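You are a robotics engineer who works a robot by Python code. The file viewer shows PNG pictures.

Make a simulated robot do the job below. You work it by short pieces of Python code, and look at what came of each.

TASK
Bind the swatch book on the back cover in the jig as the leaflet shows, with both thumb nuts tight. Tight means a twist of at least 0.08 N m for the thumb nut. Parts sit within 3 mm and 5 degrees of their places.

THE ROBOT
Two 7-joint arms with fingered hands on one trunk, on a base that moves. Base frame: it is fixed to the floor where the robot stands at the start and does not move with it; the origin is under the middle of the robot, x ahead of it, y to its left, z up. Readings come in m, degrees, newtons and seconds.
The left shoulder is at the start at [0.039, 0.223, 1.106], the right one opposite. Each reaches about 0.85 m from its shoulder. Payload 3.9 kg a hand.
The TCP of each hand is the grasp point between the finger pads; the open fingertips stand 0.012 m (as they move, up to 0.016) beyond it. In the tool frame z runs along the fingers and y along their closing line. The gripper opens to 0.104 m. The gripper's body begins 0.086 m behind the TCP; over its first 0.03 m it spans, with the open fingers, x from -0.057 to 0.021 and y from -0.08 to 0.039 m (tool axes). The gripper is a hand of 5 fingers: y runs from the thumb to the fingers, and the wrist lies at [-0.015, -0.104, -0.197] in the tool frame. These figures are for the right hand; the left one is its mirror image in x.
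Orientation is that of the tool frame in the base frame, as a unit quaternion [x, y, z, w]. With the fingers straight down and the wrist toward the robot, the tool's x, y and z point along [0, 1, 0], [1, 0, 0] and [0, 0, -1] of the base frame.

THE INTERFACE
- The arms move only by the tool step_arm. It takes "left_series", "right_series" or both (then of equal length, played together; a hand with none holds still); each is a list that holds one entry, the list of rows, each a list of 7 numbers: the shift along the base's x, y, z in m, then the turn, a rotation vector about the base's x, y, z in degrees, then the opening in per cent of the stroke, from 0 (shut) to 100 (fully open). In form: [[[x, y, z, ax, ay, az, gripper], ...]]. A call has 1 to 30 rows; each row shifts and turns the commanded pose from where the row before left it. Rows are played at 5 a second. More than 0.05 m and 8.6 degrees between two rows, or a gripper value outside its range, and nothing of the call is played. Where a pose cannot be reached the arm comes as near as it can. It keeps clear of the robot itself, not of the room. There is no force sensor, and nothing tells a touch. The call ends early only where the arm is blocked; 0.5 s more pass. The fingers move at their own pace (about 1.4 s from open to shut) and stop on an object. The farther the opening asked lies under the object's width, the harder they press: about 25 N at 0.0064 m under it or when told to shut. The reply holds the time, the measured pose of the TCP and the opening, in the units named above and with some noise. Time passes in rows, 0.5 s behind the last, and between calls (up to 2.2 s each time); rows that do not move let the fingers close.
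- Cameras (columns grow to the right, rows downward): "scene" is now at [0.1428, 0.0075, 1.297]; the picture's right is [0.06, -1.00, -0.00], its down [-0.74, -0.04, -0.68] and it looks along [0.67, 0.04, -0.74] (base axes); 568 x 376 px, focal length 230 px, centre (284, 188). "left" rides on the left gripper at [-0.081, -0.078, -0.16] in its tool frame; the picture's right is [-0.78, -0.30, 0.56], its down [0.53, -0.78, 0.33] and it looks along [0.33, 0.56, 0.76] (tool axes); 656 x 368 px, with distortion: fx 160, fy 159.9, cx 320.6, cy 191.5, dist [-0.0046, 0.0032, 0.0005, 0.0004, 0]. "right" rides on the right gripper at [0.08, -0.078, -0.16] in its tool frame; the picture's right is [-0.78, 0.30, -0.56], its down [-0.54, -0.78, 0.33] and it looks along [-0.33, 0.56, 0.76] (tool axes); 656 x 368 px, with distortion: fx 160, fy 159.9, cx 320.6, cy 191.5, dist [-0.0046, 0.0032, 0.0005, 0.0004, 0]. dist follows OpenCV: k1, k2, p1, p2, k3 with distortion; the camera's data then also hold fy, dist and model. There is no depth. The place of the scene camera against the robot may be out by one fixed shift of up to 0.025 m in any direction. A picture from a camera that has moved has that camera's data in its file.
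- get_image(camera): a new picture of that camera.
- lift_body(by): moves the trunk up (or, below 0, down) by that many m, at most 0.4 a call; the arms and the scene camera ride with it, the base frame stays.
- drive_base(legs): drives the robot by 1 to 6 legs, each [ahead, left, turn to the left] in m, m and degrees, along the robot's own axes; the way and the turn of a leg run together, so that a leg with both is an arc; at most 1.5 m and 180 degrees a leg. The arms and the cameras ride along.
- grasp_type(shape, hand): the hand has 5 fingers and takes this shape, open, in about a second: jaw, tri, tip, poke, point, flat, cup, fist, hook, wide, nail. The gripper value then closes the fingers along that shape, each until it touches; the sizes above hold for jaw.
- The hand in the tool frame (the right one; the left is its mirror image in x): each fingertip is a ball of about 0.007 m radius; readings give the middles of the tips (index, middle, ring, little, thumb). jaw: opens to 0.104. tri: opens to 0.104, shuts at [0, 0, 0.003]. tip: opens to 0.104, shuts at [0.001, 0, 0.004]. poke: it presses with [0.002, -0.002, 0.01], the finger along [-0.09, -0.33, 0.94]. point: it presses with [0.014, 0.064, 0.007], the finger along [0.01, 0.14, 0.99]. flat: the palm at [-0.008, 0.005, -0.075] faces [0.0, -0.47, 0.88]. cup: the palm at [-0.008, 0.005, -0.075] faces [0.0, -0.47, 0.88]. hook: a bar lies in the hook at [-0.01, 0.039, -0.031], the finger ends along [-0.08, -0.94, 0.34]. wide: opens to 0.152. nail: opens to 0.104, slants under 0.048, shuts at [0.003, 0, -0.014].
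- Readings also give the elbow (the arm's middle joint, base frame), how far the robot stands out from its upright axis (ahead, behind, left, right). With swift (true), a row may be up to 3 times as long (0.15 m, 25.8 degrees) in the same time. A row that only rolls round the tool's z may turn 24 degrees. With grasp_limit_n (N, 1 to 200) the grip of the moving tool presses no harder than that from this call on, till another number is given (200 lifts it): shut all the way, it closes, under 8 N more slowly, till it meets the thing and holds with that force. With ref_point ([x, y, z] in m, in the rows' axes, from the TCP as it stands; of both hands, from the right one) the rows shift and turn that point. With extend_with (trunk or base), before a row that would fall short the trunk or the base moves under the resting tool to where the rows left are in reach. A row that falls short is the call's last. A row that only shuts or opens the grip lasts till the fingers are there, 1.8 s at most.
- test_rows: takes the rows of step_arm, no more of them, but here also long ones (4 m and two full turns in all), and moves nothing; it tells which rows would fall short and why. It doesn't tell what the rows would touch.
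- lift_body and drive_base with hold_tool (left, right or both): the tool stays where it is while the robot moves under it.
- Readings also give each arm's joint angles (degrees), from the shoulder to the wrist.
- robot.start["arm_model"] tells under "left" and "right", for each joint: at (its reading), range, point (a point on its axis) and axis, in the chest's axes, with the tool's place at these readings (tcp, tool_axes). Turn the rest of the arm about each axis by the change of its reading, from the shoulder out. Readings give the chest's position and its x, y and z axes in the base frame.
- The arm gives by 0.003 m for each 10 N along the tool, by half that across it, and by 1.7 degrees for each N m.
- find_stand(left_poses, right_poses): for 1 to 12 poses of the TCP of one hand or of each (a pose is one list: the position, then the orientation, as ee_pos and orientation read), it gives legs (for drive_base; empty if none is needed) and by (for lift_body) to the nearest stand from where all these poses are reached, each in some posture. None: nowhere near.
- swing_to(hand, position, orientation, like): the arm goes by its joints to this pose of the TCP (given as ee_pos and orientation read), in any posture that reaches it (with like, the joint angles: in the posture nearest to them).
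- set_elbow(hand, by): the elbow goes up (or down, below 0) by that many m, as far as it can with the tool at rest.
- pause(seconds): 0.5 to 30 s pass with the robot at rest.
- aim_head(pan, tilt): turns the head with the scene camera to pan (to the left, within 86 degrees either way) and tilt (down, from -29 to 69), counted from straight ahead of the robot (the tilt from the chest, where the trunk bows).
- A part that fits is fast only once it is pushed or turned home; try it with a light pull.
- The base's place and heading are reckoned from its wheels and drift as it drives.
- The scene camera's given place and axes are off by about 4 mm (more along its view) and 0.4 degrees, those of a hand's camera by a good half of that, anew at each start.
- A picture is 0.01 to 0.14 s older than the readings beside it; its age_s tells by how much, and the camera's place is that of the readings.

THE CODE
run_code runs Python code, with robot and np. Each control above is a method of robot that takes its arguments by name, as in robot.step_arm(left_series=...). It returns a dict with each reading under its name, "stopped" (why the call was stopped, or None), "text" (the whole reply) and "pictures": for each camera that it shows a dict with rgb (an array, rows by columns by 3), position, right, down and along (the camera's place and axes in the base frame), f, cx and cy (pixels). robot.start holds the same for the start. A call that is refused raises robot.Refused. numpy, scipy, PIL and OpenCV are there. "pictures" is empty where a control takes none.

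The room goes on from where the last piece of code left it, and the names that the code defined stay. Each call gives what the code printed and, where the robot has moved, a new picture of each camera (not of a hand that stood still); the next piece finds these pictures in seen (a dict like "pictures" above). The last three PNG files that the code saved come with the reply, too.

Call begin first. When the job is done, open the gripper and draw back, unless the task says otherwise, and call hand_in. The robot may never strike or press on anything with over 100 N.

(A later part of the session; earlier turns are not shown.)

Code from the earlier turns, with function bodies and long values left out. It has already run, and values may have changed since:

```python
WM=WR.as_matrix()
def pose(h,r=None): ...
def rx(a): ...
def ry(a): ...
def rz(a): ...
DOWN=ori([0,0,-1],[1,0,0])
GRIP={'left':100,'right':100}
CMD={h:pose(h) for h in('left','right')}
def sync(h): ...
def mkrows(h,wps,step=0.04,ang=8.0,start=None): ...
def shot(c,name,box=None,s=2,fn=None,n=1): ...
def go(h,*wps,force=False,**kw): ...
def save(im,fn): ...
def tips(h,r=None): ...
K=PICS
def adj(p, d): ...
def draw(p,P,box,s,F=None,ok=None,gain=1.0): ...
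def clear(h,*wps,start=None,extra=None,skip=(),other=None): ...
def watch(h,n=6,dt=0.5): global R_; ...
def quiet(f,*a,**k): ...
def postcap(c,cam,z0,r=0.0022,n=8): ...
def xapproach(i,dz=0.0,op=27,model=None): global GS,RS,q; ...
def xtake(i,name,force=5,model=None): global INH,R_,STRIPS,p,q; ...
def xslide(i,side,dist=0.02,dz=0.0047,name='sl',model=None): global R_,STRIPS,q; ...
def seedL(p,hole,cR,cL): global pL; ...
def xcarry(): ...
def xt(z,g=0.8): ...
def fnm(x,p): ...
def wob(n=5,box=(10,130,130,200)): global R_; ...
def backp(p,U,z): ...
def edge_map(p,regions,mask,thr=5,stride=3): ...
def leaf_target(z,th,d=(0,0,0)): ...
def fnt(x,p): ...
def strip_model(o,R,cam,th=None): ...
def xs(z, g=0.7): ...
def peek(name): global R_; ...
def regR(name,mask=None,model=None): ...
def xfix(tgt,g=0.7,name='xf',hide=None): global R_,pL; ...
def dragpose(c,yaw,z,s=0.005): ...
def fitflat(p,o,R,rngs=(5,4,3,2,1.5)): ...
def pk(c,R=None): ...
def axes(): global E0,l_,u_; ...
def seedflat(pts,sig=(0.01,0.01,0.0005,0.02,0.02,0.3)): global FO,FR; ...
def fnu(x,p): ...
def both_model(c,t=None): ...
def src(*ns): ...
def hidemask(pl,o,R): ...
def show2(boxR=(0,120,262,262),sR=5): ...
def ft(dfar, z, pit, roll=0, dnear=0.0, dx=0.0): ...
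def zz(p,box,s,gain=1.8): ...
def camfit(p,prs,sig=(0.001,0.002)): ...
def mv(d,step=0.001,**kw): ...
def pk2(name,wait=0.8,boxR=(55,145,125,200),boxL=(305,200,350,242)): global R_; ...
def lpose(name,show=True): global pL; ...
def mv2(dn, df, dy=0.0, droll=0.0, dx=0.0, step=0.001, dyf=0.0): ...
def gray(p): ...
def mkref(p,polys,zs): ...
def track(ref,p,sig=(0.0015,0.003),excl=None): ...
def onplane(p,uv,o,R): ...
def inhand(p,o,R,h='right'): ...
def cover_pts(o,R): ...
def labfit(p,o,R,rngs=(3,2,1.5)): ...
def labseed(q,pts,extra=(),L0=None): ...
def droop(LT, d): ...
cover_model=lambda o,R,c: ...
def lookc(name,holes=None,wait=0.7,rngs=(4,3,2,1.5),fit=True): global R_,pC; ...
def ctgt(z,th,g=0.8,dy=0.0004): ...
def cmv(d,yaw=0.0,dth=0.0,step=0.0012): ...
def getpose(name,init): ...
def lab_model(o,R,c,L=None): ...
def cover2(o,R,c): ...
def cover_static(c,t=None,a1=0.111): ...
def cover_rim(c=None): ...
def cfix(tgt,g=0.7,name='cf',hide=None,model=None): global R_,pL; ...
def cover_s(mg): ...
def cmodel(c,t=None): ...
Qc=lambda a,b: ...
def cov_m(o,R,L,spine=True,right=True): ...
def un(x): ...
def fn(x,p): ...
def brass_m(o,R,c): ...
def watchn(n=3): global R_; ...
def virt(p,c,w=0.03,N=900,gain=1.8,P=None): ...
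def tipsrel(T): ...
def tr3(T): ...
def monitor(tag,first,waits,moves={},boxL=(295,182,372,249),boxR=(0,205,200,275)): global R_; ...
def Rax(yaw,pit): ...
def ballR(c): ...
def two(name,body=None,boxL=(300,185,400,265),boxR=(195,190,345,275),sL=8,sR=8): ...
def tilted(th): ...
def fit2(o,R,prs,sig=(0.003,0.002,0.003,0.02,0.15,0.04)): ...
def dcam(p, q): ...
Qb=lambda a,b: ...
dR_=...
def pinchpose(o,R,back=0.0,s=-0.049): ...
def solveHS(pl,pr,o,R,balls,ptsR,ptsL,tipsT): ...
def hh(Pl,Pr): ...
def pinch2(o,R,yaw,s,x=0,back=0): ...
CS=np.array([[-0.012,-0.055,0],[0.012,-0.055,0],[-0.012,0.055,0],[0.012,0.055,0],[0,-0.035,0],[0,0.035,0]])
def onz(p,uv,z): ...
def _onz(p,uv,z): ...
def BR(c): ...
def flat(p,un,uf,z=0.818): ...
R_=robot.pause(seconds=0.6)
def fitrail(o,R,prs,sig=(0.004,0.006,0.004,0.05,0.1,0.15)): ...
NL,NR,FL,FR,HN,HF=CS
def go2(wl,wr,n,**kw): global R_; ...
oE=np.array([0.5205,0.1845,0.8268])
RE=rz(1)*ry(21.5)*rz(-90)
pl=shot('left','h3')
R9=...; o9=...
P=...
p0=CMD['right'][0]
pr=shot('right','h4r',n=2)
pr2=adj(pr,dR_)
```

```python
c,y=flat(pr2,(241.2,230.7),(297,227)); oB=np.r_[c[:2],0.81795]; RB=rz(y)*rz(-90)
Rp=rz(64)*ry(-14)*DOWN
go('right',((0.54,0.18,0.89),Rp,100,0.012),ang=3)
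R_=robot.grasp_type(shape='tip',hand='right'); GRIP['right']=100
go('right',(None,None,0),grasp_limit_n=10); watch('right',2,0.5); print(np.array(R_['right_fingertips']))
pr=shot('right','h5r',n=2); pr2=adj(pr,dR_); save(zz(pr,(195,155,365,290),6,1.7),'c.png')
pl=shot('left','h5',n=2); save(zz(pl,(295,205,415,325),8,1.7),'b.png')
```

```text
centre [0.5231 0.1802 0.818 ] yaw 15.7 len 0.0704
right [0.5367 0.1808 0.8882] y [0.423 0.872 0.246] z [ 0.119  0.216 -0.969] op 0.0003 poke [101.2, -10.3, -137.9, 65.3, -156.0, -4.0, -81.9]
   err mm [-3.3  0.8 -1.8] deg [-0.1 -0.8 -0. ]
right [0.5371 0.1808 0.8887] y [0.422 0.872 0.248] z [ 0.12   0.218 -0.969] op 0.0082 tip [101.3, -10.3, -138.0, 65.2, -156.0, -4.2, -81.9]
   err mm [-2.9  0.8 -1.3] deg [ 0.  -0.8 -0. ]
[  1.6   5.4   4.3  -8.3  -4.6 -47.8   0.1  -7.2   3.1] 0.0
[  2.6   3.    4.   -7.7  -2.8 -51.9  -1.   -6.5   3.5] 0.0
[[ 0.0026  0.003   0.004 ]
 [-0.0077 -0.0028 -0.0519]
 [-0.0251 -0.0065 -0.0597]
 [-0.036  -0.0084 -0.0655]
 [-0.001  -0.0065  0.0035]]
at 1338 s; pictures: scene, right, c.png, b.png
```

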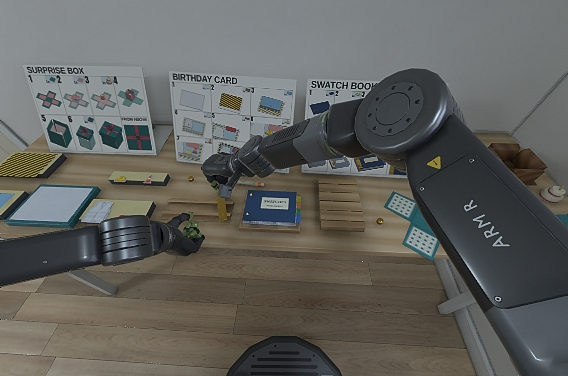

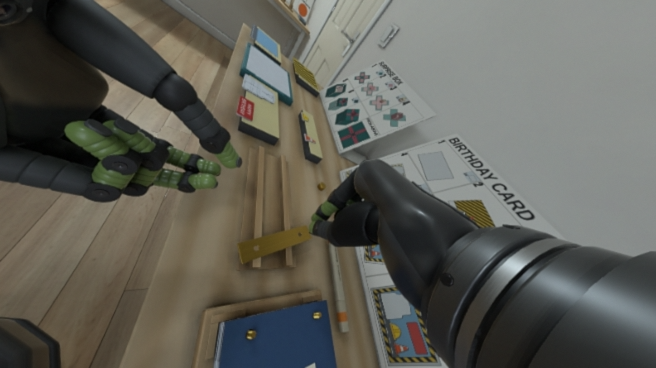

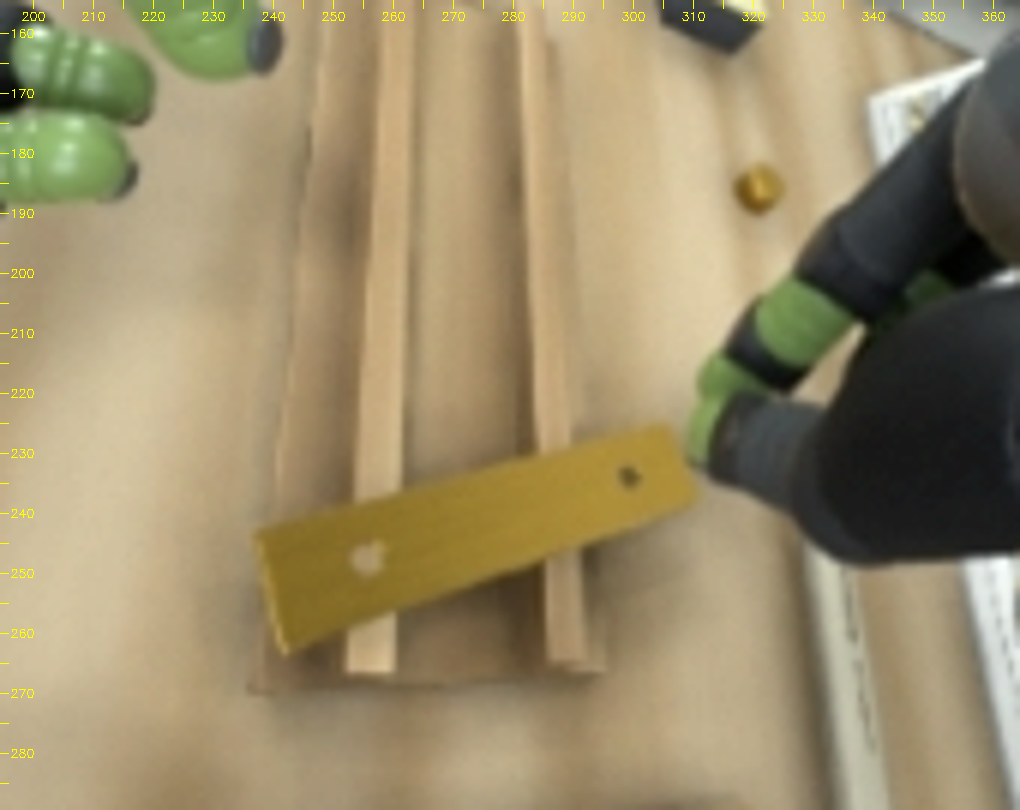

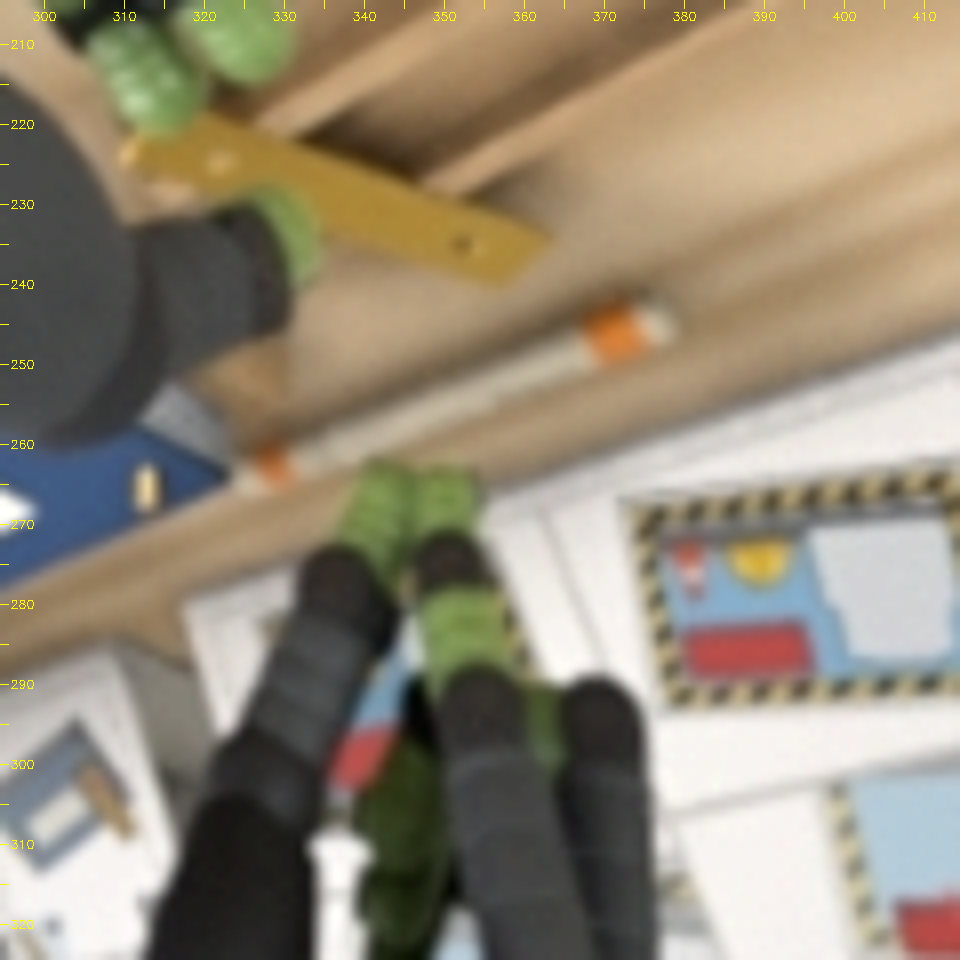

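```python
watch('right',3,0.5)
c,y=flat(pr2,(255.7,247.5),(299.3,233.8))
FT=np.array(R_['right_fingertips'])[[0,4]]; tipR=FT.mean(0); print(tipR)
for tgt in [(0.561,0.187,0.817),(0.498,0.174,0.825),(0.493,0.188,0.825)]:
  for yw,pt,rl in [(66,0,0),(66,-5,0),(66,-10,0),(60,-5,0),(66,-5,-8),(66,-14,0)]:
    Rr=rz(yw)*ry(pt)*rx(rl)*DOWN; Pr=(np.array(tgt)-Rr.apply(tipR),Rr)
    rows,_,_=mkrows('right',[(Pr[0]+[0,0,0.025],Rr),Pr])
    t=robot.test_rows(right_series=[rows])['text'].split('\n')[0]
    print(tgt,yw,pt,rl,hh(pose('left'),Pr)[:1],{k:v[0] for k,v in quiet(clear,'right',Pr,start=Pr).items() if v[0]<0.03},t[:100])
```

```text
[  2.6   3.    4.   -8.1  -3.9 -48.5  -0.8  -7.6   3.5] 0.0
[  2.6   3.    4.   -8.1  -3.9 -48.5  -0.8  -7.6   3.5] 0.0
[  2.6   3.    4.   -8.1  -3.9 -48.5  -0.8  -7.6   3.5] 0.0
centre [0.5236 0.1793 0.818 ] yaw 16.0 len 0.0705
[ 0.0009 -0.0023  0.0037]
(0.561, 0.187, 0.817) 66 0 0 [(5, 8, 0.0589)] {'table': 0.005, 'strips': -0.012} right hand would fall short: row 1, 2 (row 1: joint 3, 5 at its end (1 is at the shoulder); short by
(0.561, 0.187, 0.817) 66 -5 0 [(5, 8, 0.0603)] {'table': 0.005, 'strips': -0.012} right hand would fall short: row 2 (row 2: joint 3, 5 at its end (1 is at the shoulder); short by 0.
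(0.561, 0.187, 0.817) 66 -10 0 [(5, 8, 0.063)] {'table': 0.005, 'jig': 0.027, 'strips': -0.012, 'stack': 0.026} every row is in reach
(0.561, 0.187, 0.817) 60 -5 0 [(5, 8, 0.0488)] {'table': 0.005, 'strips': -0.012} right hand would fall short: row 2 (row 2: joint 3, 5 at its end (1 is at the shoulder); short by 0.
(0.561, 0.187, 0.817) 66 -5 -8 [(5, 8, 0.035)] {'table': 0.005, 'strips': -0.012} right hand would fall short: row 2 (row 2: joint 3, 5 at its end (1 is at the shoulder); short by 0.
(0.561, 0.187, 0.817) 66 -14 0 [(3, 8, 0.0655)] {'table': 0.005, 'jig': 0.024, 'strips': -0.012, 'stack': 0.022} every row is in reach
(0.498, 0.174, 0.825) 66 0 0 [(5, 8, 0.0353)] {'table': 0.013, 'strips': -0.004, 'stack': 0.027} right hand would fall short: row 2 (row 2: joint 3, 5 at its end (1 is at the shoulder); short by 0.
(0.498, 0.174, 0.825) 66 -5 0 [(5, 8, 0.041)] {'table': 0.013, 'posts': 0.028, 'strips': -0.004, 'stack': 0.023} every row is in reach
(0.498, 0.174, 0.825) 66 -10 0 [(5, 8, 0.0476)] {'table': 0.013, 'jig': 0.026, 'posts': 0.023, 'strips': -0.004, 'stack': 0.018} every row is in reach
(0.498, 0.174, 0.825) 60 -5 0 [(5, 8, 0.0289)] {'table': 0.013, 'posts': 0.029, 'strips': -0.004, 'stack': 0.024} right hand would fall short: row 2 (row 2: joint 3, 5 at its end (1 is at the shoulder); short by 0.
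(0.498, 0.174, 0.825) 66 -5 -8 [(5, 8, 0.0214)] {'table': 0.013, 'strips': -0.004, 'stack': 0.025} every row is in reach
(0.498, 0.174, 0.825) 66 -14 0 [(5, 8, 0.0535)] {'table': 0.013, 'jig': 0.023, 'posts': 0.02, 'strips': -0.004, 'stack': 0.015} every row is in reach
(0.493, 0.188, 0.825) 66 0 0 [(5, 8, 0.0228)] {'table': 0.013, 'strips': -0.004} right hand would fall short: row 2 (row 2: joint 3, 5 at its end (1 is at the shoulder); short by 0.
(0.493, 0.188, 0.825) 66 -5 0 [(5, 8, 0.0277)] {'table': 0.013, 'strips': -0.004} every row is in reach
(0.493, 0.188, 0.825) 66 -10 0 [(5, 8, 0.0338)] {'table': 0.013, 'strips': -0.004} every row is in reach
(0.493, 0.188, 0.825) 60 -5 0 [(5, 8, 0.0159)] {'table': 0.013, 'strips': -0.004} right hand would fall short: row 2 (row 2: joint 3, 5 at its end (1 is at the shoulder); short by 0.
(0.493, 0.188, 0.825) 66 -5 -8 [(5, 8, 0.008)] {'table': 0.013, 'strips': -0.004} every row is in reach
(0.493, 0.188, 0.825) 66 -14 0 [(5, 8, 0.0393)] {'table': 0.013, 'strips': -0.004, 'stack': 0.026} every row is in reach
at 1343 s; pictures: scene
```

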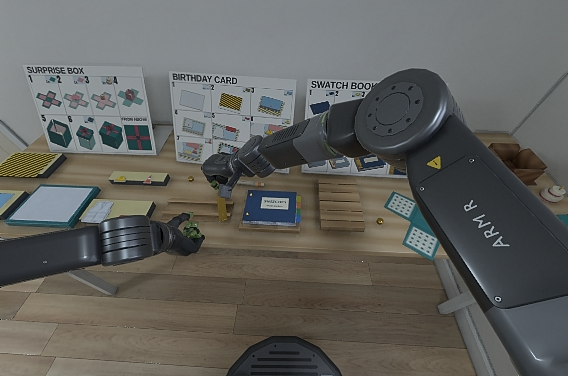

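```python
oB=np.array([0.5233,0.1797,0.81795]); RB=rz(15.9)*rz(-90)
tipR=np.array([0.0,-0.005,0.0036])
Rp=rz(78)*ry(-12)*DOWN
def BR(c,R=None): R=R or Rp; return (np.array(c)-R.apply(tipR),R,0)
C0=oB+RB.apply([0,-0.022,0.008]); print(C0)
clear('right',BR(C0+[0,0,0.02]),BR(C0),other=pose('left'))
go('right',BR(C0+[0.001,0,0.02])+(0.012,),BR(C0+[0.001,0,0.004])+(0.005,),ang=3); R_=robot.pause(seconds=0.5)
print(RB.inv().apply(tips('right')[[0,4]]-oB).round(4))
pl=shot('left','h6',n=2); save(zz(pl,(295,195,385,265),10,1.7),'b.png')
pr=shot('right','h6r',n=2); pr2=adj(pr,dR_); save(draw(pr2,oB+RB.apply(CS),(255,165,395,270),7,gain=1.7),'c.png')
```

```text
[0.5021 0.1737 0.8259]
clear {'table': (0.015, 1, 0), 'jig': (0.026, 1, 4), 'posts': (0.022, 1, 4), 'strips': (-0.002, 1, 0), 'stack': (0.017, 1, 4)}
right [0.5011 0.1789 0.8328] y [0.199 0.957 0.213] z [ 0.057  0.205 -0.977] op 0.0 tip [93.4, -10.3, -137.8, 60.2, -161.8, -14.5, -90.7]
   err mm [-2.9  1.2 -1.7] deg [ 0.1 -0.8  0.1]
[[-0.0105 -0.0208  0.0119]
 [-0.0001 -0.0219  0.0099]]
at 1349 s; pictures: scene, right, b.png, c.png
```

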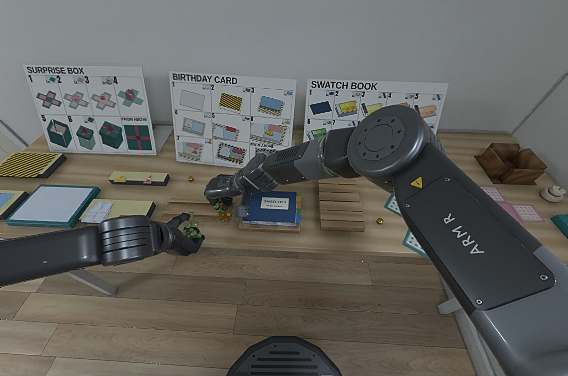

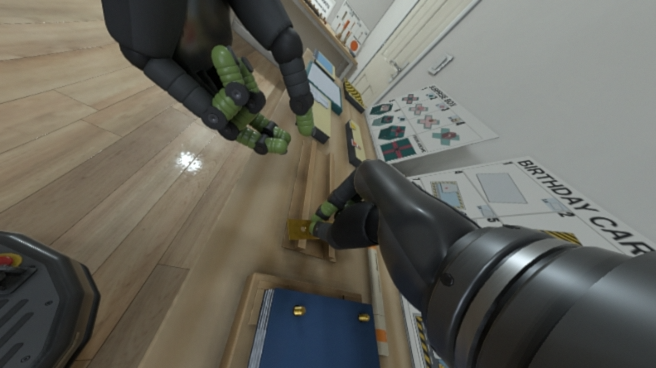

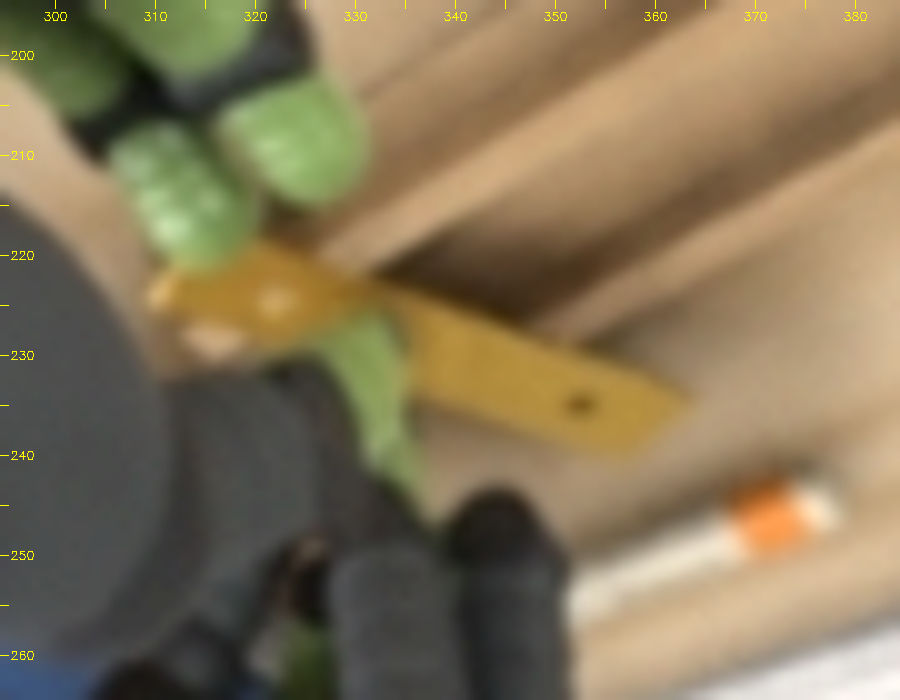

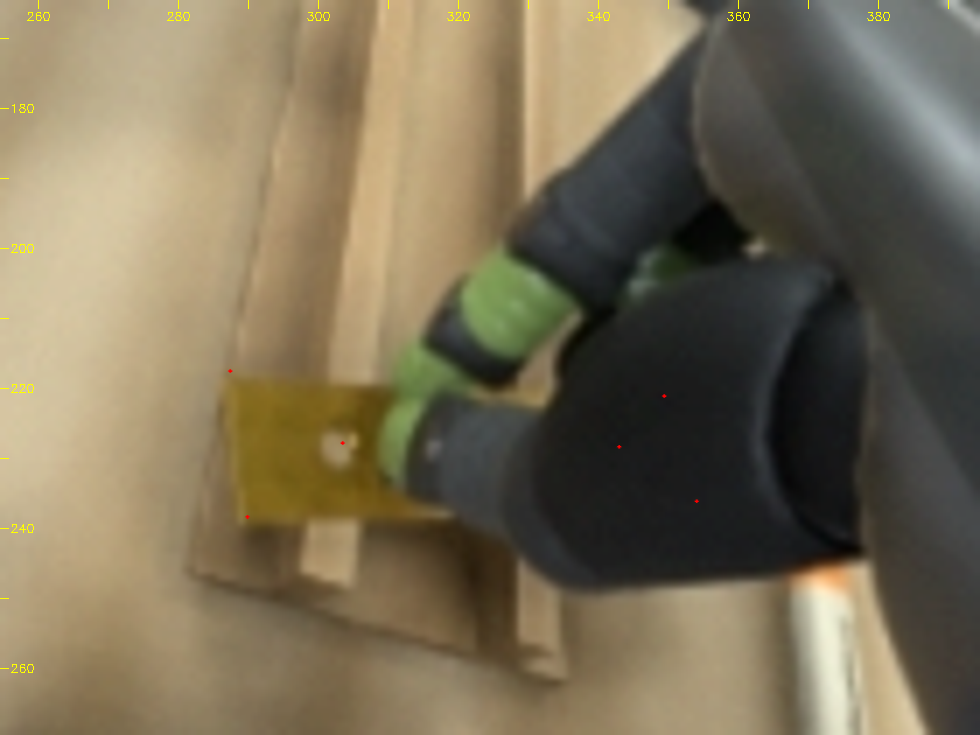

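```python
go('right',BR(C0+[0.001,0,0.0003])+(0.0012,)); print(RB.inv().apply(tips('right')[[0,4]]-oB).round(4))
Rp2=rz(69)*ry(-12)*DOWN
go('right',BR(C0+[-0.002,0.008,0.0003],Rp2)+(0.002,),ang=2.2); print(tips('right')[[0,4]].round(4), np.array(R_['right_fingertips'])[[0,4]])
pl=shot('left','h7',n=2); save(zz(pl,(295,195,385,265),10,1.7),'b.png')
pr=shot('right','h7r',n=2); pr2=adj(pr,dR_); save(draw(pr2,oB+RB.apply(CS),(255,165,395,270),7,gain=1.7),'c.png')
```

```text
right [0.4998 0.1784 0.8329] y [0.201 0.956 0.213] z [ 0.057  0.205 -0.977] op 0.0 tip [93.1, -10.3, -137.8, 59.9, -161.8, -14.6, -90.7]
   err mm [-4.3  0.7  2.1] deg [ 0.1 -0.8 -0. ]
[[-0.0089 -0.0229  0.0115]
 [ 0.0015 -0.0254  0.0097]]
right [0.5005 0.1852 0.8327] y [0.348 0.913 0.213] z [ 0.09   0.193 -0.977] op 0.0 tip [94.2, -10.6, -136.9, 65.3, -158.5, -2.9, -87.7]
   err mm [-1.1 -0.4  1.9] deg [-0.  -0.9 -0.1]
[[0.5002 0.1888 0.8292]
 [0.4998 0.1776 0.8284]] [[ 0.0017  0.0025  0.0041]
 [-0.002  -0.0081  0.0027]]
at 1355 s; pictures: scene, right, b.png, c.png
```

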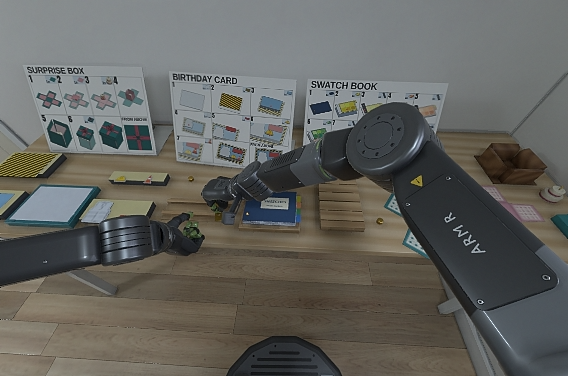

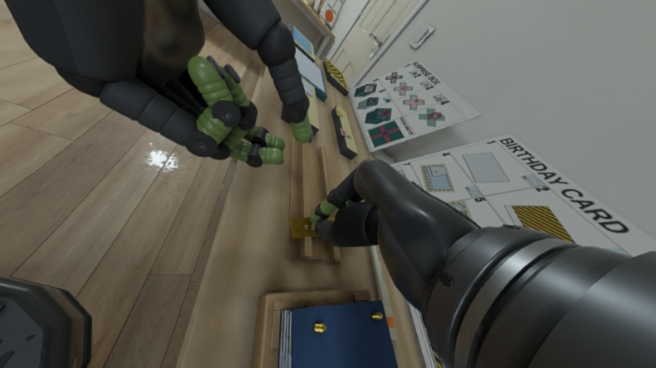

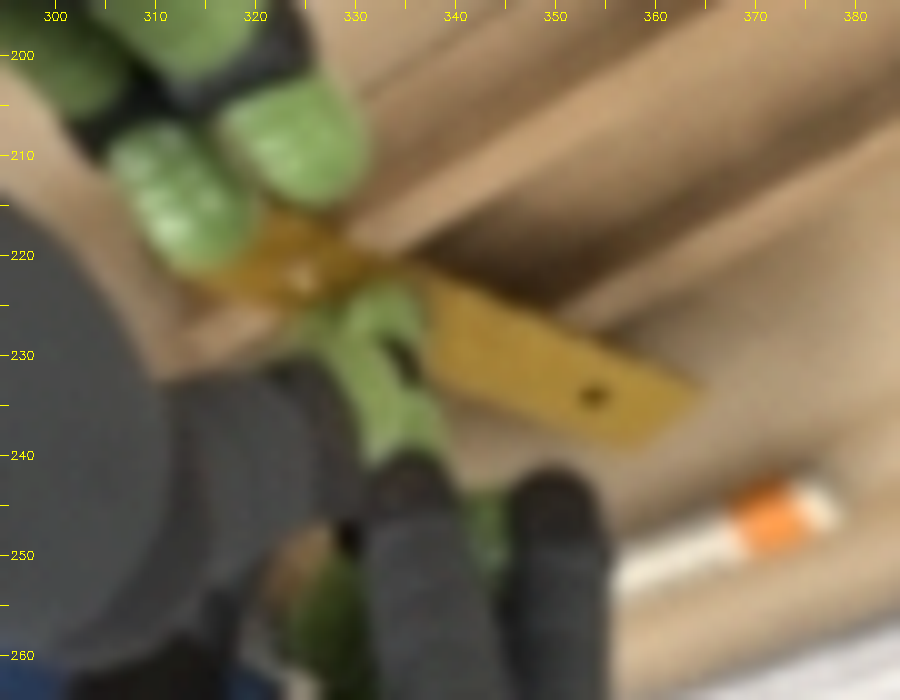

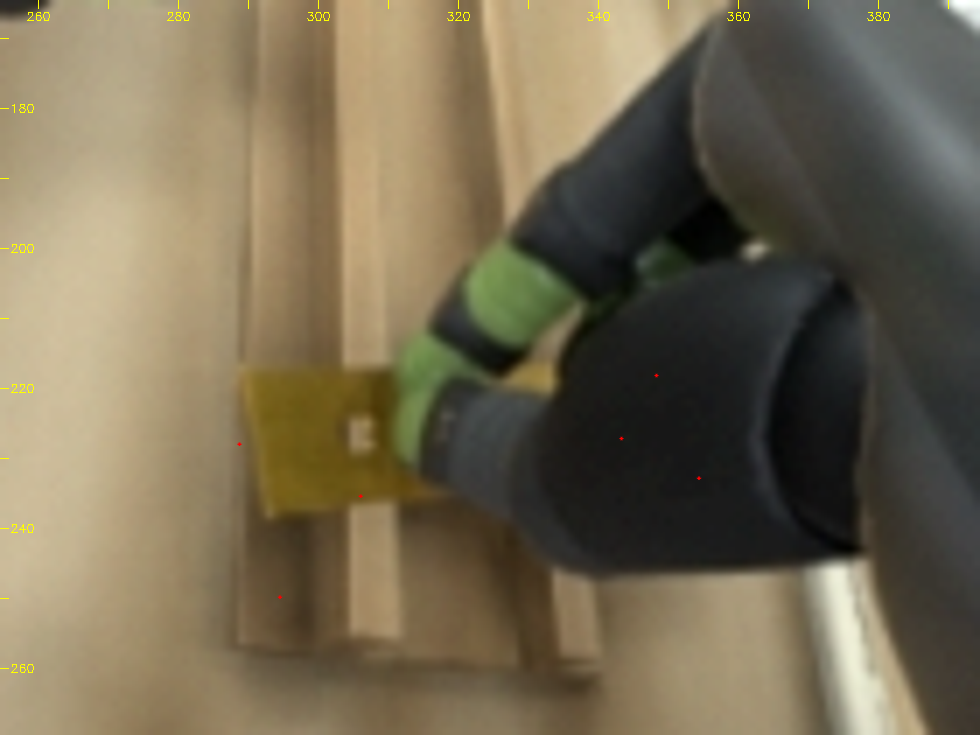

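```python
c,y=flat(pl,(324.5,222.3),(353.8,234.2)); print(onz(pr2,(306.3,226.7),0.818))
c0,y0=flat(K['h6'],(322,224.5),(352.5,235))
Rp3=rz(57)*ry(-12)*DOWN
clear('right',BR(C0+[-0.0085,0.0165,0.0003],Rp3),other=pose('left'))
go('right',BR(C0+[-0.0085,0.0165,0.0003],Rp3)+(0.002,),ang=2.2); print(tips('right')[[0,4]].round(4), np.array(R_['right_fingertips'])[[0,4]])
pl=shot('left','h8',n=2); save(zz(pl,(295,195,385,265),10,1.7),'b.png')
pr=shot('right','h8r',n=2); pr2=adj(pr,dR_); save(zz(pr,(255,165,395,270),7,1.7),'c.png')
```

```text
centre [0.5214 0.1872 0.818 ] yaw 12.4 len 0.0688
[0.491  0.1808 0.818 ]
centre [0.5219 0.182  0.818 ] yaw 15.9 len 0.0688
clear {'table': (0.015, 0, 0), 'jig': (0.031, 0, 4), 'posts': (0.032, 0, 4), 'strips': (-0.002, 0, 0), 'stack': (0.026, 0, 4), 'hand': (0.012, 0, 8)}
right [0.4923 0.1941 0.8306] y [0.529 0.822 0.209] z [ 0.127  0.166 -0.978] op 0.0 tip [92.8, -9.8, -130.5, 71.3, -144.7, 14.7, -97.8]
   err mm [-3.6  0.4 -0.2] deg [-0.5 -0.8  0. ]
[[0.4927 0.1977 0.8271]
 [0.4911 0.1876 0.826 ]] [[ 0.0017  0.0025  0.0041]
 [-0.0025 -0.0069  0.0033]]
at 1359 s; pictures: scene, right, b.png, c.png
```

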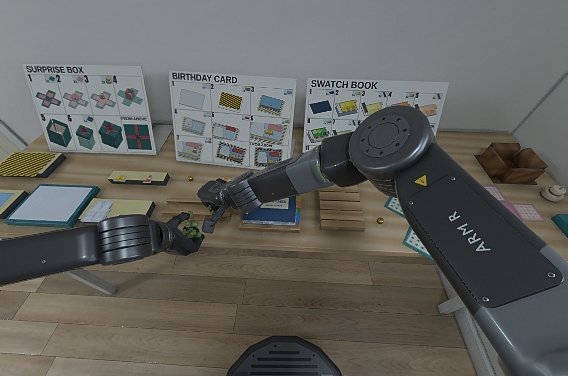

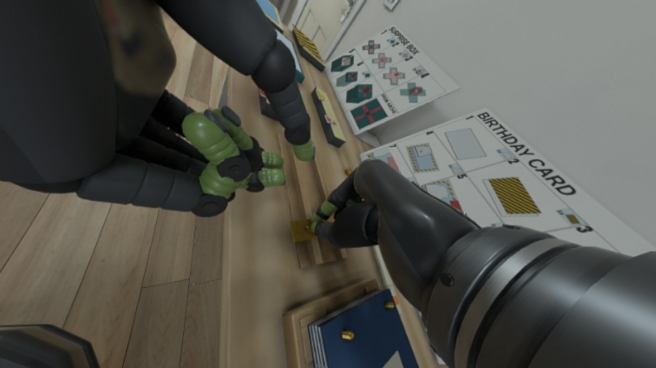

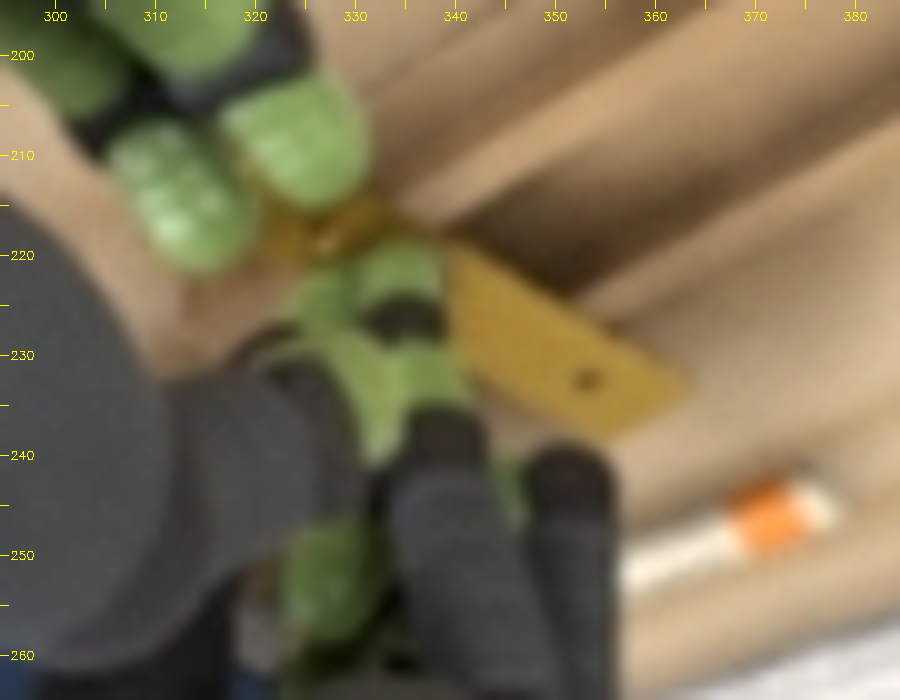

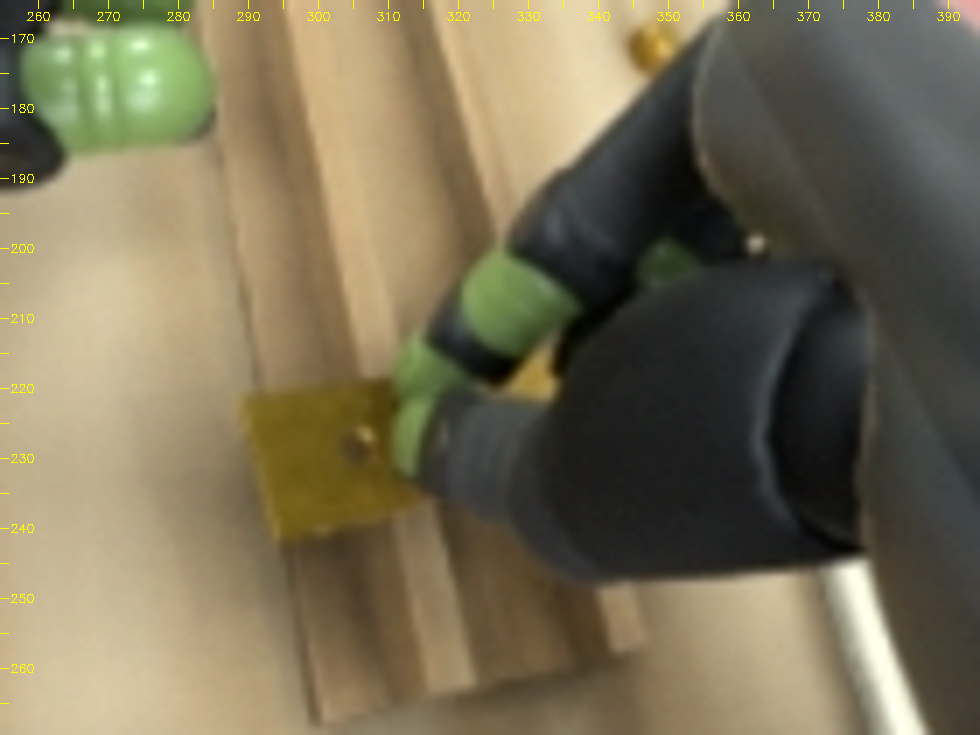

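```python
c,y=flat(pl,(327,218.2),(353.2,232.6))
go('right',BR(C0+[-0.0085,0.0165,0.015],Rp3)+(0.004,))
Rp=rz(72)*ry(-14)*DOWN
go('right',BR((0.56,0.19,0.845))+(0.012,),ang=3); R_=robot.pause(seconds=0.4)
pr=shot('right','h9r',n=2); pr2=adj(pr,dR_); save(zz(pr,(195,165,335,270),7,1.7),'c.png')
pl=shot('left','h9',n=2); save(zz(pl,(295,195,385,265),10,1.7),'b.png')
```

```text
centre [0.517  0.1937 0.818 ] yaw 5.5 len 0.0673
right [0.4937 0.1947 0.8453] y [0.529 0.822 0.209] z [ 0.127  0.166 -0.978] op 0.0 tip [93.1, -8.3, -127.6, 72.7, -139.3, 16.3, -105.0]
   err mm [-2.2  1.1 -0.2] deg [-0.5 -0.8  0. ]
right [0.5582 0.1964 0.8484] y [0.295 0.925 0.24 ] z [ 0.083  0.226 -0.971] op 0.0 tip [91.4, -18.1, -147.6, 42.1, -149.8, -22.5, -88.3]
   err mm [-3.   2.6 -1.3] deg [-0.3 -0.5  0.2]
Traceback (most recent call last):
  File "code344", line 5, in <module>
    go('right',BR((0.56,0.19,0.845))+(0.012,),ang=3); R_=robot.pause(seconds=0.4)
                                                         ~~~~~~~~~~~^^^^^^^^^^^^^
Refused: 0.4 is not a number from 0.5 to 30
at 1364 s; pictures: scene, right
```

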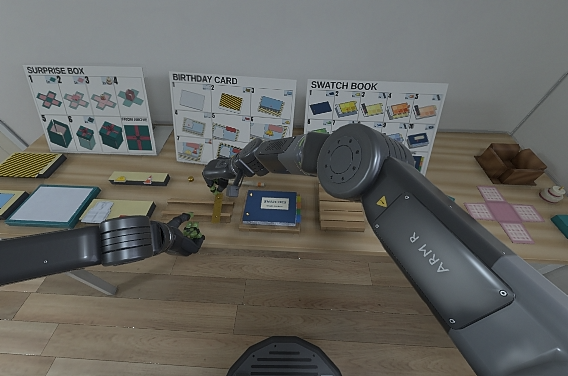

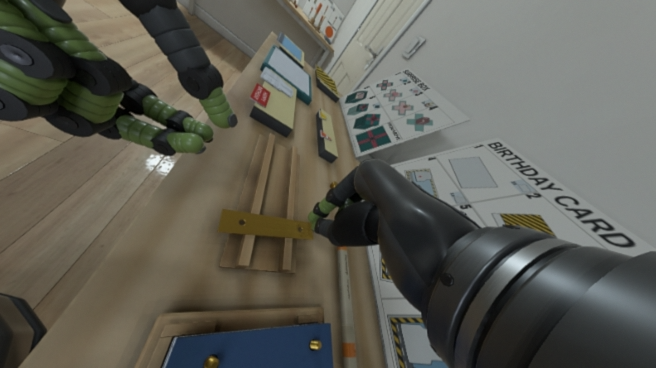

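```python
R_=robot.pause(seconds=0.5)
pr=shot('right','h9r',n=2); pr2=adj(pr,dR_); save(zz(pr,(195,175,335,280),7,1.7),'c.png')
print(np.array(R_['right_fingertips'])[[0,4]])
```

```text
[[ 0.0029  0.0003  0.003 ]
 [-0.0064 -0.0057  0.0029]]
at 1367 s; pictures: scene, c.png
```

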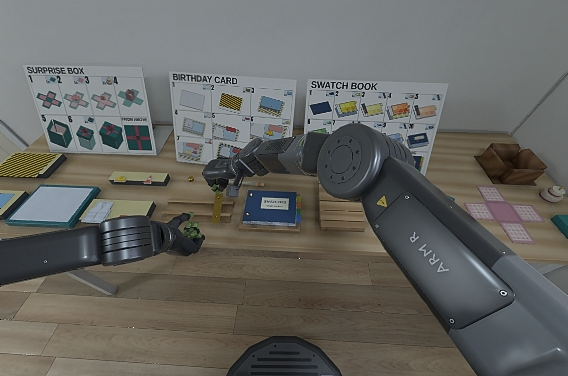

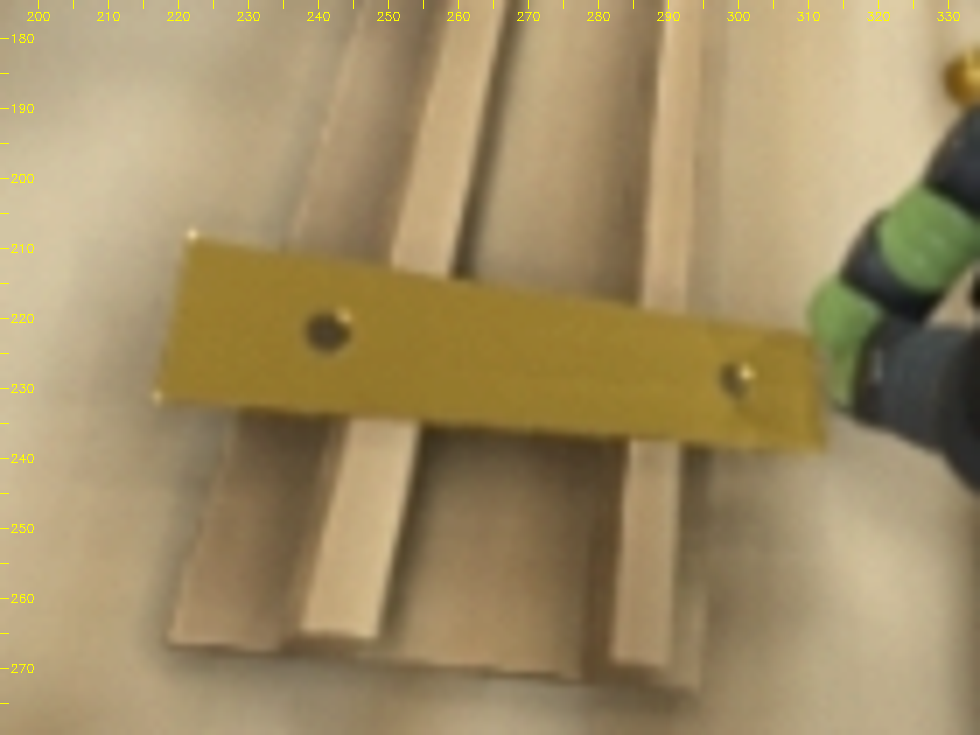

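```python
c,y=flat(pr2,(241.3,222),(299.8,228.7)); oB=np.r_[c[:2],0.81795]; RB=rz(y)*rz(-90)
go('right',(None,None,20)); go('right',(None,None,7)); watch('right',3,0.5)
print(tips('right')[[0,4]])
```

```text
centre [0.5161 0.1921 0.818 ] yaw 4.7 len 0.0715
right [0.5584 0.1963 0.8487] y [0.296 0.924 0.242] z [ 0.083  0.227 -0.97 ] op 0.02 tip [91.5, -18.1, -147.6, 42.3, -149.7, -22.3, -88.4]
   err mm [-2.9  2.5 -1. ] deg [-0.2 -0.5  0.1]
right [0.5584 0.1963 0.8487] y [0.296 0.924 0.242] z [ 0.083  0.227 -0.97 ] op 0.0093 tip [91.5, -18.1, -147.6, 42.3, -149.7, -22.3, -88.4]
   err mm [-2.9  2.5 -1. ] deg [-0.2 -0.5  0.1]
[  0.7   9.8   3.5  -9.2  -4.4 -47.2   0.  -11.7   2.7] 0.004
[  0.7   9.8   3.5  -9.2  -4.4 -47.2   0.  -11.7   2.7] 0.004
[  0.7   9.8   3.5  -9.2  -4.4 -47.2   0.  -11.7   2.7] 0.004
[[0.5609 0.2064 0.8477]
 [0.5551 0.1861 0.8432]]
at 1373 s; pictures: scene, right
```

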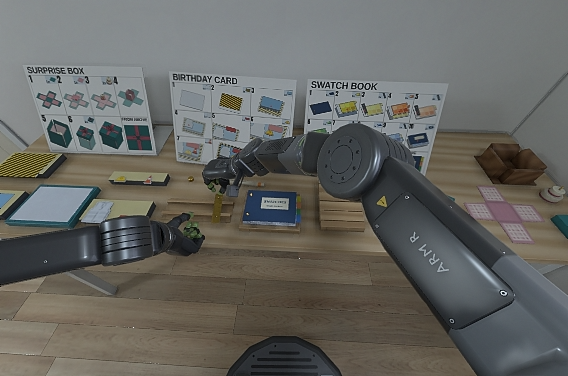

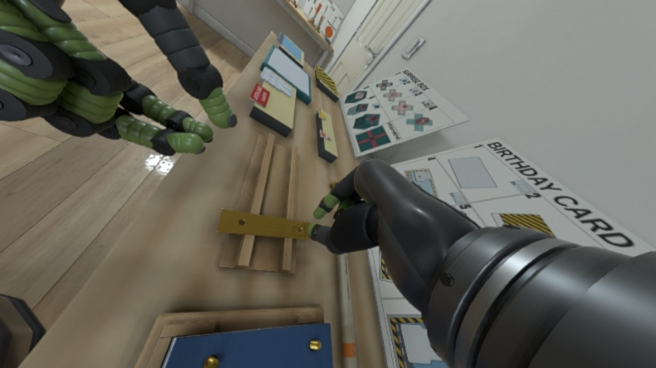

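```python
tipR=np.array([0.0,-0.0117,0.0027])
PLs=pinch2(np.array([0.519,0.190,0.827]),rz(-2)*ry(22)*rz(-90),-8,-0.047)
for tgt in [(0.562,0.187,0.817),(0.562,0.195,0.817),(0.536,0.1937,0.826)]:
  for yw,pt,rl in [(72,-20,0),(66,-20,0),(72,-26,0),(66,-26,0),(66,-26,6),(62,-24,8)]:
    Rr=rz(yw)*ry(pt)*rx(rl)*DOWN; Pr=(np.array(tgt)-Rr.apply(tipR),Rr)
    rows,_,_=mkrows('right',[(Pr[0]+[0,0,0.015],Rr),Pr])
    t=robot.test_rows(right_series=[rows])['text'].split('\n')[0]
    print(tgt,yw,pt,rl,hh(PLs,Pr)[:1],{k:v[0] for k,v in quiet(clear,'right',Pr,start=Pr).items() if v[0]<0.03},t[:100])
```

```text
(0.562, 0.187, 0.817) 72 -20 0 [(5, 8, 0.0433)] {'table': 0.008, 'jig': 0.025, 'posts': 0.028, 'strips': -0.009, 'stack': 0.025} every row is in reach
(0.562, 0.187, 0.817) 66 -20 0 [(5, 8, 0.029)] {'table': 0.008, 'jig': 0.026, 'posts': 0.028, 'strips': -0.009, 'stack': 0.026} every row is in reach
(0.562, 0.187, 0.817) 72 -26 0 [(5, 8, 0.0475)] {'table': 0.009, 'jig': 0.02, 'posts': 0.019, 'strips': -0.008, 'stack': 0.021} every row is in reach
(0.562, 0.187, 0.817) 66 -26 0 [(5, 8, 0.0316)] {'table': 0.009, 'jig': 0.021, 'posts': 0.018, 'strips': -0.008, 'stack': 0.021} every row is in reach
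(0.562, 0.187, 0.817) 66 -26 6 [(5, 8, 0.0494)] {'table': 0.009, 'jig': 0.019, 'posts': 0.016, 'strips': -0.008, 'stack': 0.018} every row is in reach
(0.562, 0.187, 0.817) 62 -24 8 [(5, 8, 0.0448)] {'table': 0.008, 'jig': 0.021, 'posts': 0.018, 'strips': -0.009, 'stack': 0.019} every row is in reach
(0.562, 0.195, 0.817) 72 -20 0 [(5, 8, 0.0371)] {'table': 0.008, 'strips': -0.009} every row is in reach
(0.562, 0.195, 0.817) 66 -20 0 [(5, 8, 0.0229)] {'table': 0.008, 'strips': -0.009} every row is in reach
(0.562, 0.195, 0.817) 72 -26 0 [(5, 8, 0.0406)] {'table': 0.009, 'jig': 0.026, 'posts': 0.023, 'strips': -0.008, 'stack': 0.024} every row is in reach
(0.562, 0.195, 0.817) 66 -26 0 [(5, 8, 0.0247)] {'table': 0.009, 'jig': 0.028, 'posts': 0.023, 'strips': -0.008, 'stack': 0.025} every row is in reach
(0.562, 0.195, 0.817) 66 -26 6 [(5, 8, 0.0427)] {'table': 0.009, 'jig': 0.026, 'posts': 0.021, 'strips': -0.008, 'stack': 0.021} every row is in reach
(0.562, 0.195, 0.817) 62 -24 8 [(5, 8, 0.0385)] {'table': 0.008, 'jig': 0.027, 'posts': 0.023, 'strips': -0.009, 'stack': 0.023} every row is in reach
(0.536, 0.1937, 0.826) 72 -20 0 [(0, 4, 0.0256)] {'table': 0.017, 'strips': -0.0} every row is in reach
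(0.536, 0.1937, 0.826) 66 -20 0 [(6, 8, 0.019)] {'table': 0.017, 'strips': -0.0} every row is in reach
(0.536, 0.1937, 0.826) 72 -26 0 [(0, 4, 0.0254)] {'table': 0.018, 'posts': 0.029, 'strips': 0.001} every row is in reach
(0.536, 0.1937, 0.826) 66 -26 0 [(0, 4, 0.0217)] {'table': 0.018, 'posts': 0.029, 'strips': 0.001} every row is in reach
(0.536, 0.1937, 0.826) 66 -26 6 [(0, 4, 0.0264)] {'table': 0.018, 'posts': 0.026, 'strips': 0.001, 'stack': 0.029} every row is in reach
(0.536, 0.1937, 0.826) 62 -24 8 [(0, 4, 0.0257)] {'table': 0.017, 'posts': 0.027, 'strips': 0.0} every row is in reach
at 1373 s; pictures: scene
```

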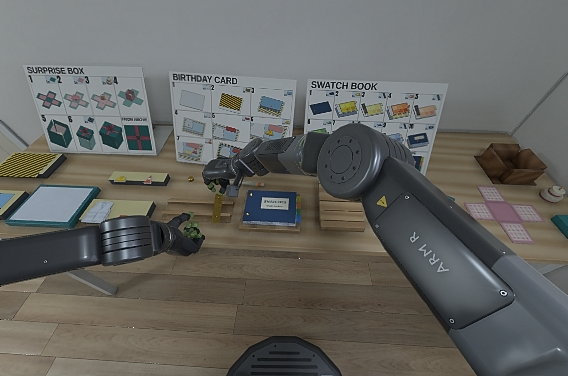

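```python
Rp=rz(72)*ry(-18)*DOWN
def BR(c,R=None): R=R or Rp; return (np.array(c)-R.apply(tipR),R,7)
C1=oB+RB.apply([0,0.018,0.009]); print(C1)
go('right',BR(C1+[0.002,-0.001,0.015])+(0.01,),BR(C1+[0.002,-0.001,0.004])+(0.004,),ang=3); print(RB.inv().apply(tips('right')[[0,4]]-oB).round(4))
go('right',BR(C1+[0.002,-0.001,-0.001])+(0.0015,)); print(RB.inv().apply(tips('right')[[0,4]]-oB).round(4)); watch('right',2,0.5)
Rp2=rz(65)*ry(-18)*DOWN
go('right',BR(C1+[0.002,-0.008,-0.001],Rp2)+(0.0015,),ang=2); print(RB.inv().apply(tips('right')[[0,4]]-oB).round(4))
go('right',BR(C1+[0.002,-0.008,0.012],Rp2)+(0.004,))
Rp=rz(70)*ry(-20)*DOWN
go('right',BR((0.562,0.187,0.84))+(0.01,),ang=3); R_=robot.pause(seconds=0.5)
pr=shot('right','i0r',n=2); pr2=adj(pr,dR_); save(zz(pr,(195,175,335,280),7,1.7),'c.png')
```

```text
[0.534  0.1936 0.8269]
right [0.5356 0.2033 0.836 ] y [0.293 0.905 0.308] z [ 0.105  0.29  -0.951] op 0.004 tip [87.3, -11.7, -133.3, 50.3, -160.2, -13.5, -92.9]
   err mm [-3.6  0.9 -1.1] deg [-0.2 -0.5 -0.2]
[[-0.0194  0.0238  0.0177]
 [-0.0001  0.0164  0.0119]]
right [0.537  0.2022 0.8346] y [0.293 0.905 0.308] z [ 0.105  0.29  -0.951] op 0.0054 tip [86.8, -11.8, -133.4, 49.6, -160.2, -13.7, -93.0]
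   err mm [-2.2 -0.2  2.5] deg [-0.2 -0.5 -0.2]
[[-0.0182  0.0251  0.0163]
 [ 0.0011  0.0182  0.0104]]
[  0.7   9.8   3.5  -9.2  -4.4 -47.2  -0.4 -11.5   2.8] 0.0068
[  0.7   9.8   3.5  -9.2  -4.4 -47.2  -0.4 -11.4   1.8] 0.0075
right [0.5369 0.1957 0.8328] y [0.401 0.861 0.312] z [ 0.139  0.28  -0.95 ] op 0.0058 tip [87.1, -9.0, -130.2, 56.4, -158.8, -3.4, -93.5]
   err mm [-3.5  0.8  0.7] deg [-0.  -0.5 -0.1]
[[-0.0112  0.0256  0.0146]
 [ 0.0067  0.0163  0.0081]]
right [0.5368 0.1944 0.8431] y [0.399 0.863 0.31 ] z [ 0.138  0.278 -0.951] op 0.0058 tip [89.1, -8.6, -130.5, 58.5, -158.2, -2.9, -92.9]
   err mm [-3.6 -0.5 -2. ] deg [-0.1 -0.4  0. ]
right [0.5621 0.1976 0.8458] y [0.316 0.884 0.344] z [ 0.129  0.32  -0.939] op 0.0058 tip [86.1, -11.5, -132.5, 45.0, -159.5, -16.3, -93.7]
   err mm [-3.3  1.1 -0.7] deg [-0.1 -0.7  0.1]
at 1381 s; pictures: scene, right, c.png
```

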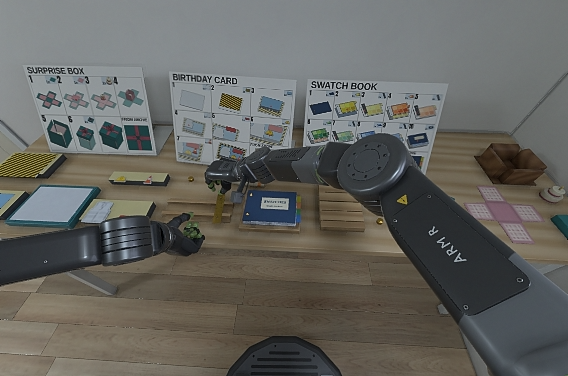

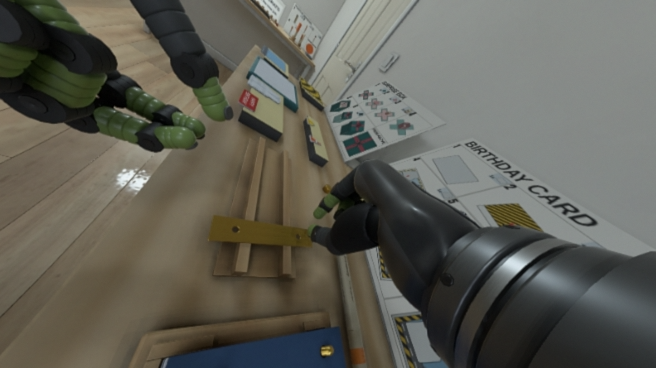

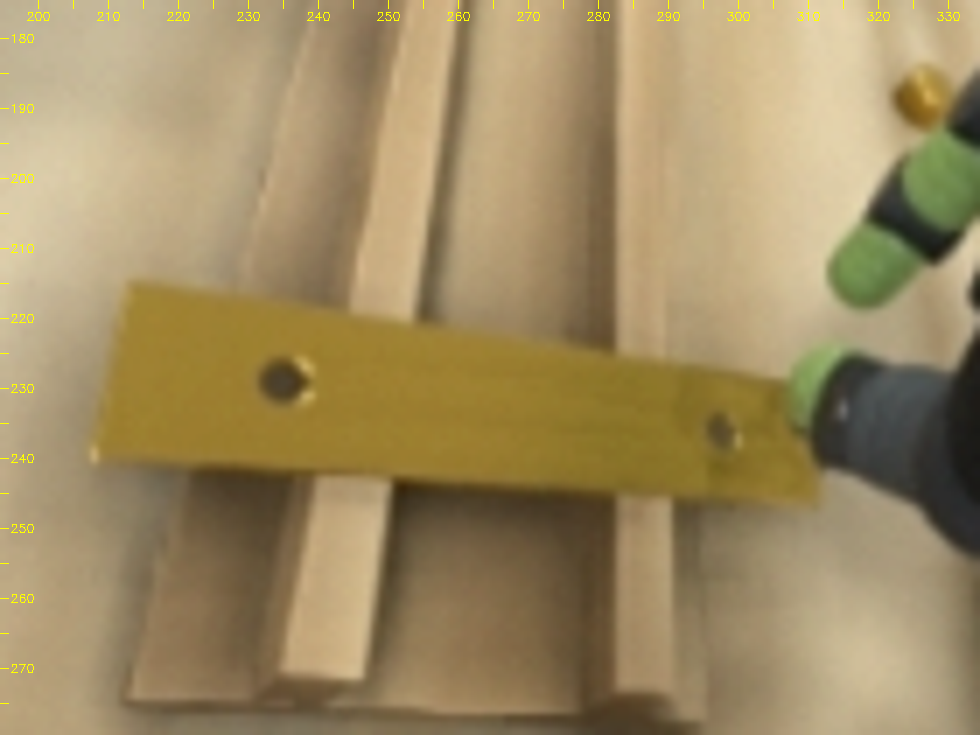

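```python
c,y=flat(pr2,(235.5,229),(297.8,236.3)); oB=np.r_[c[:2],0.81795]; RB=rz(y)*rz(-90); u=RB.apply([0,1,0])
tipR=np.array(R_['right_fingertips'][4]); print(tipR)
oE,RE=tilted(22); print(oE,oE+RE.apply([0,-0.055,0]))
P=pinch2(oE,RE,-6,-0.047,back=0.024); P=(P[0]+[0,-0.0025,0],P[1])
B0=oB+u*0.043+[0,0,0.009]; print(B0,hh(P,BR(B0)[:2])[:2]); clear('left',P,other=pose('right'))
go('left',(P[0],P[1],14,0.012),ang=3)
err=np.array([0.003,-0.001,0.0])
go('right',BR(B0+err+[0,0,0.004])+(0.004,)); print(RB.inv().apply(tips('right')[4]-oB).round(4))
pl=shot('left','i1'); save(zz(pl,(295,185,405,265),9,1.7),'b.png')
```

```text
centre [0.5175 0.1846 0.818 ] yaw 2.1 len 0.0704
[-0.0001 -0.012   0.0036]
[0.5196 0.1844 0.8261] [0.4687 0.1822 0.8466]
[0.5604 0.1861 0.8269] [(5, 8, 0.0352), (6, 8, 0.0453)]
clear {'table': (0.02, 0, 1), 'strips': (0.021, 0, 0), 'hand': (0.037, 0, 5)}
left [0.4494 0.1842 0.8537] y [-0.379  0.017 -0.925] z [ 0.923 -0.065 -0.38 ] op 0.0147 tri [65.4, 52.4, -95.2, 124.3, 30.7, -70.4, -99.5]
   err mm [-1.   2.4  0.4] deg [-0.1  0.3  0. ]
right [0.5634 0.1946 0.8374] y [0.318 0.883 0.344] z [ 0.129  0.32  -0.939] op 0.0058 tip [84.7, -11.5, -132.3, 43.7, -159.7, -16.7, -94.5]
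   err mm [-3.3  0.  -1. ] deg [-0.1 -0.7 -0. ]
[0.001  0.0427 0.0119]
at 1384 s; pictures: scene, right, left, b.png
```

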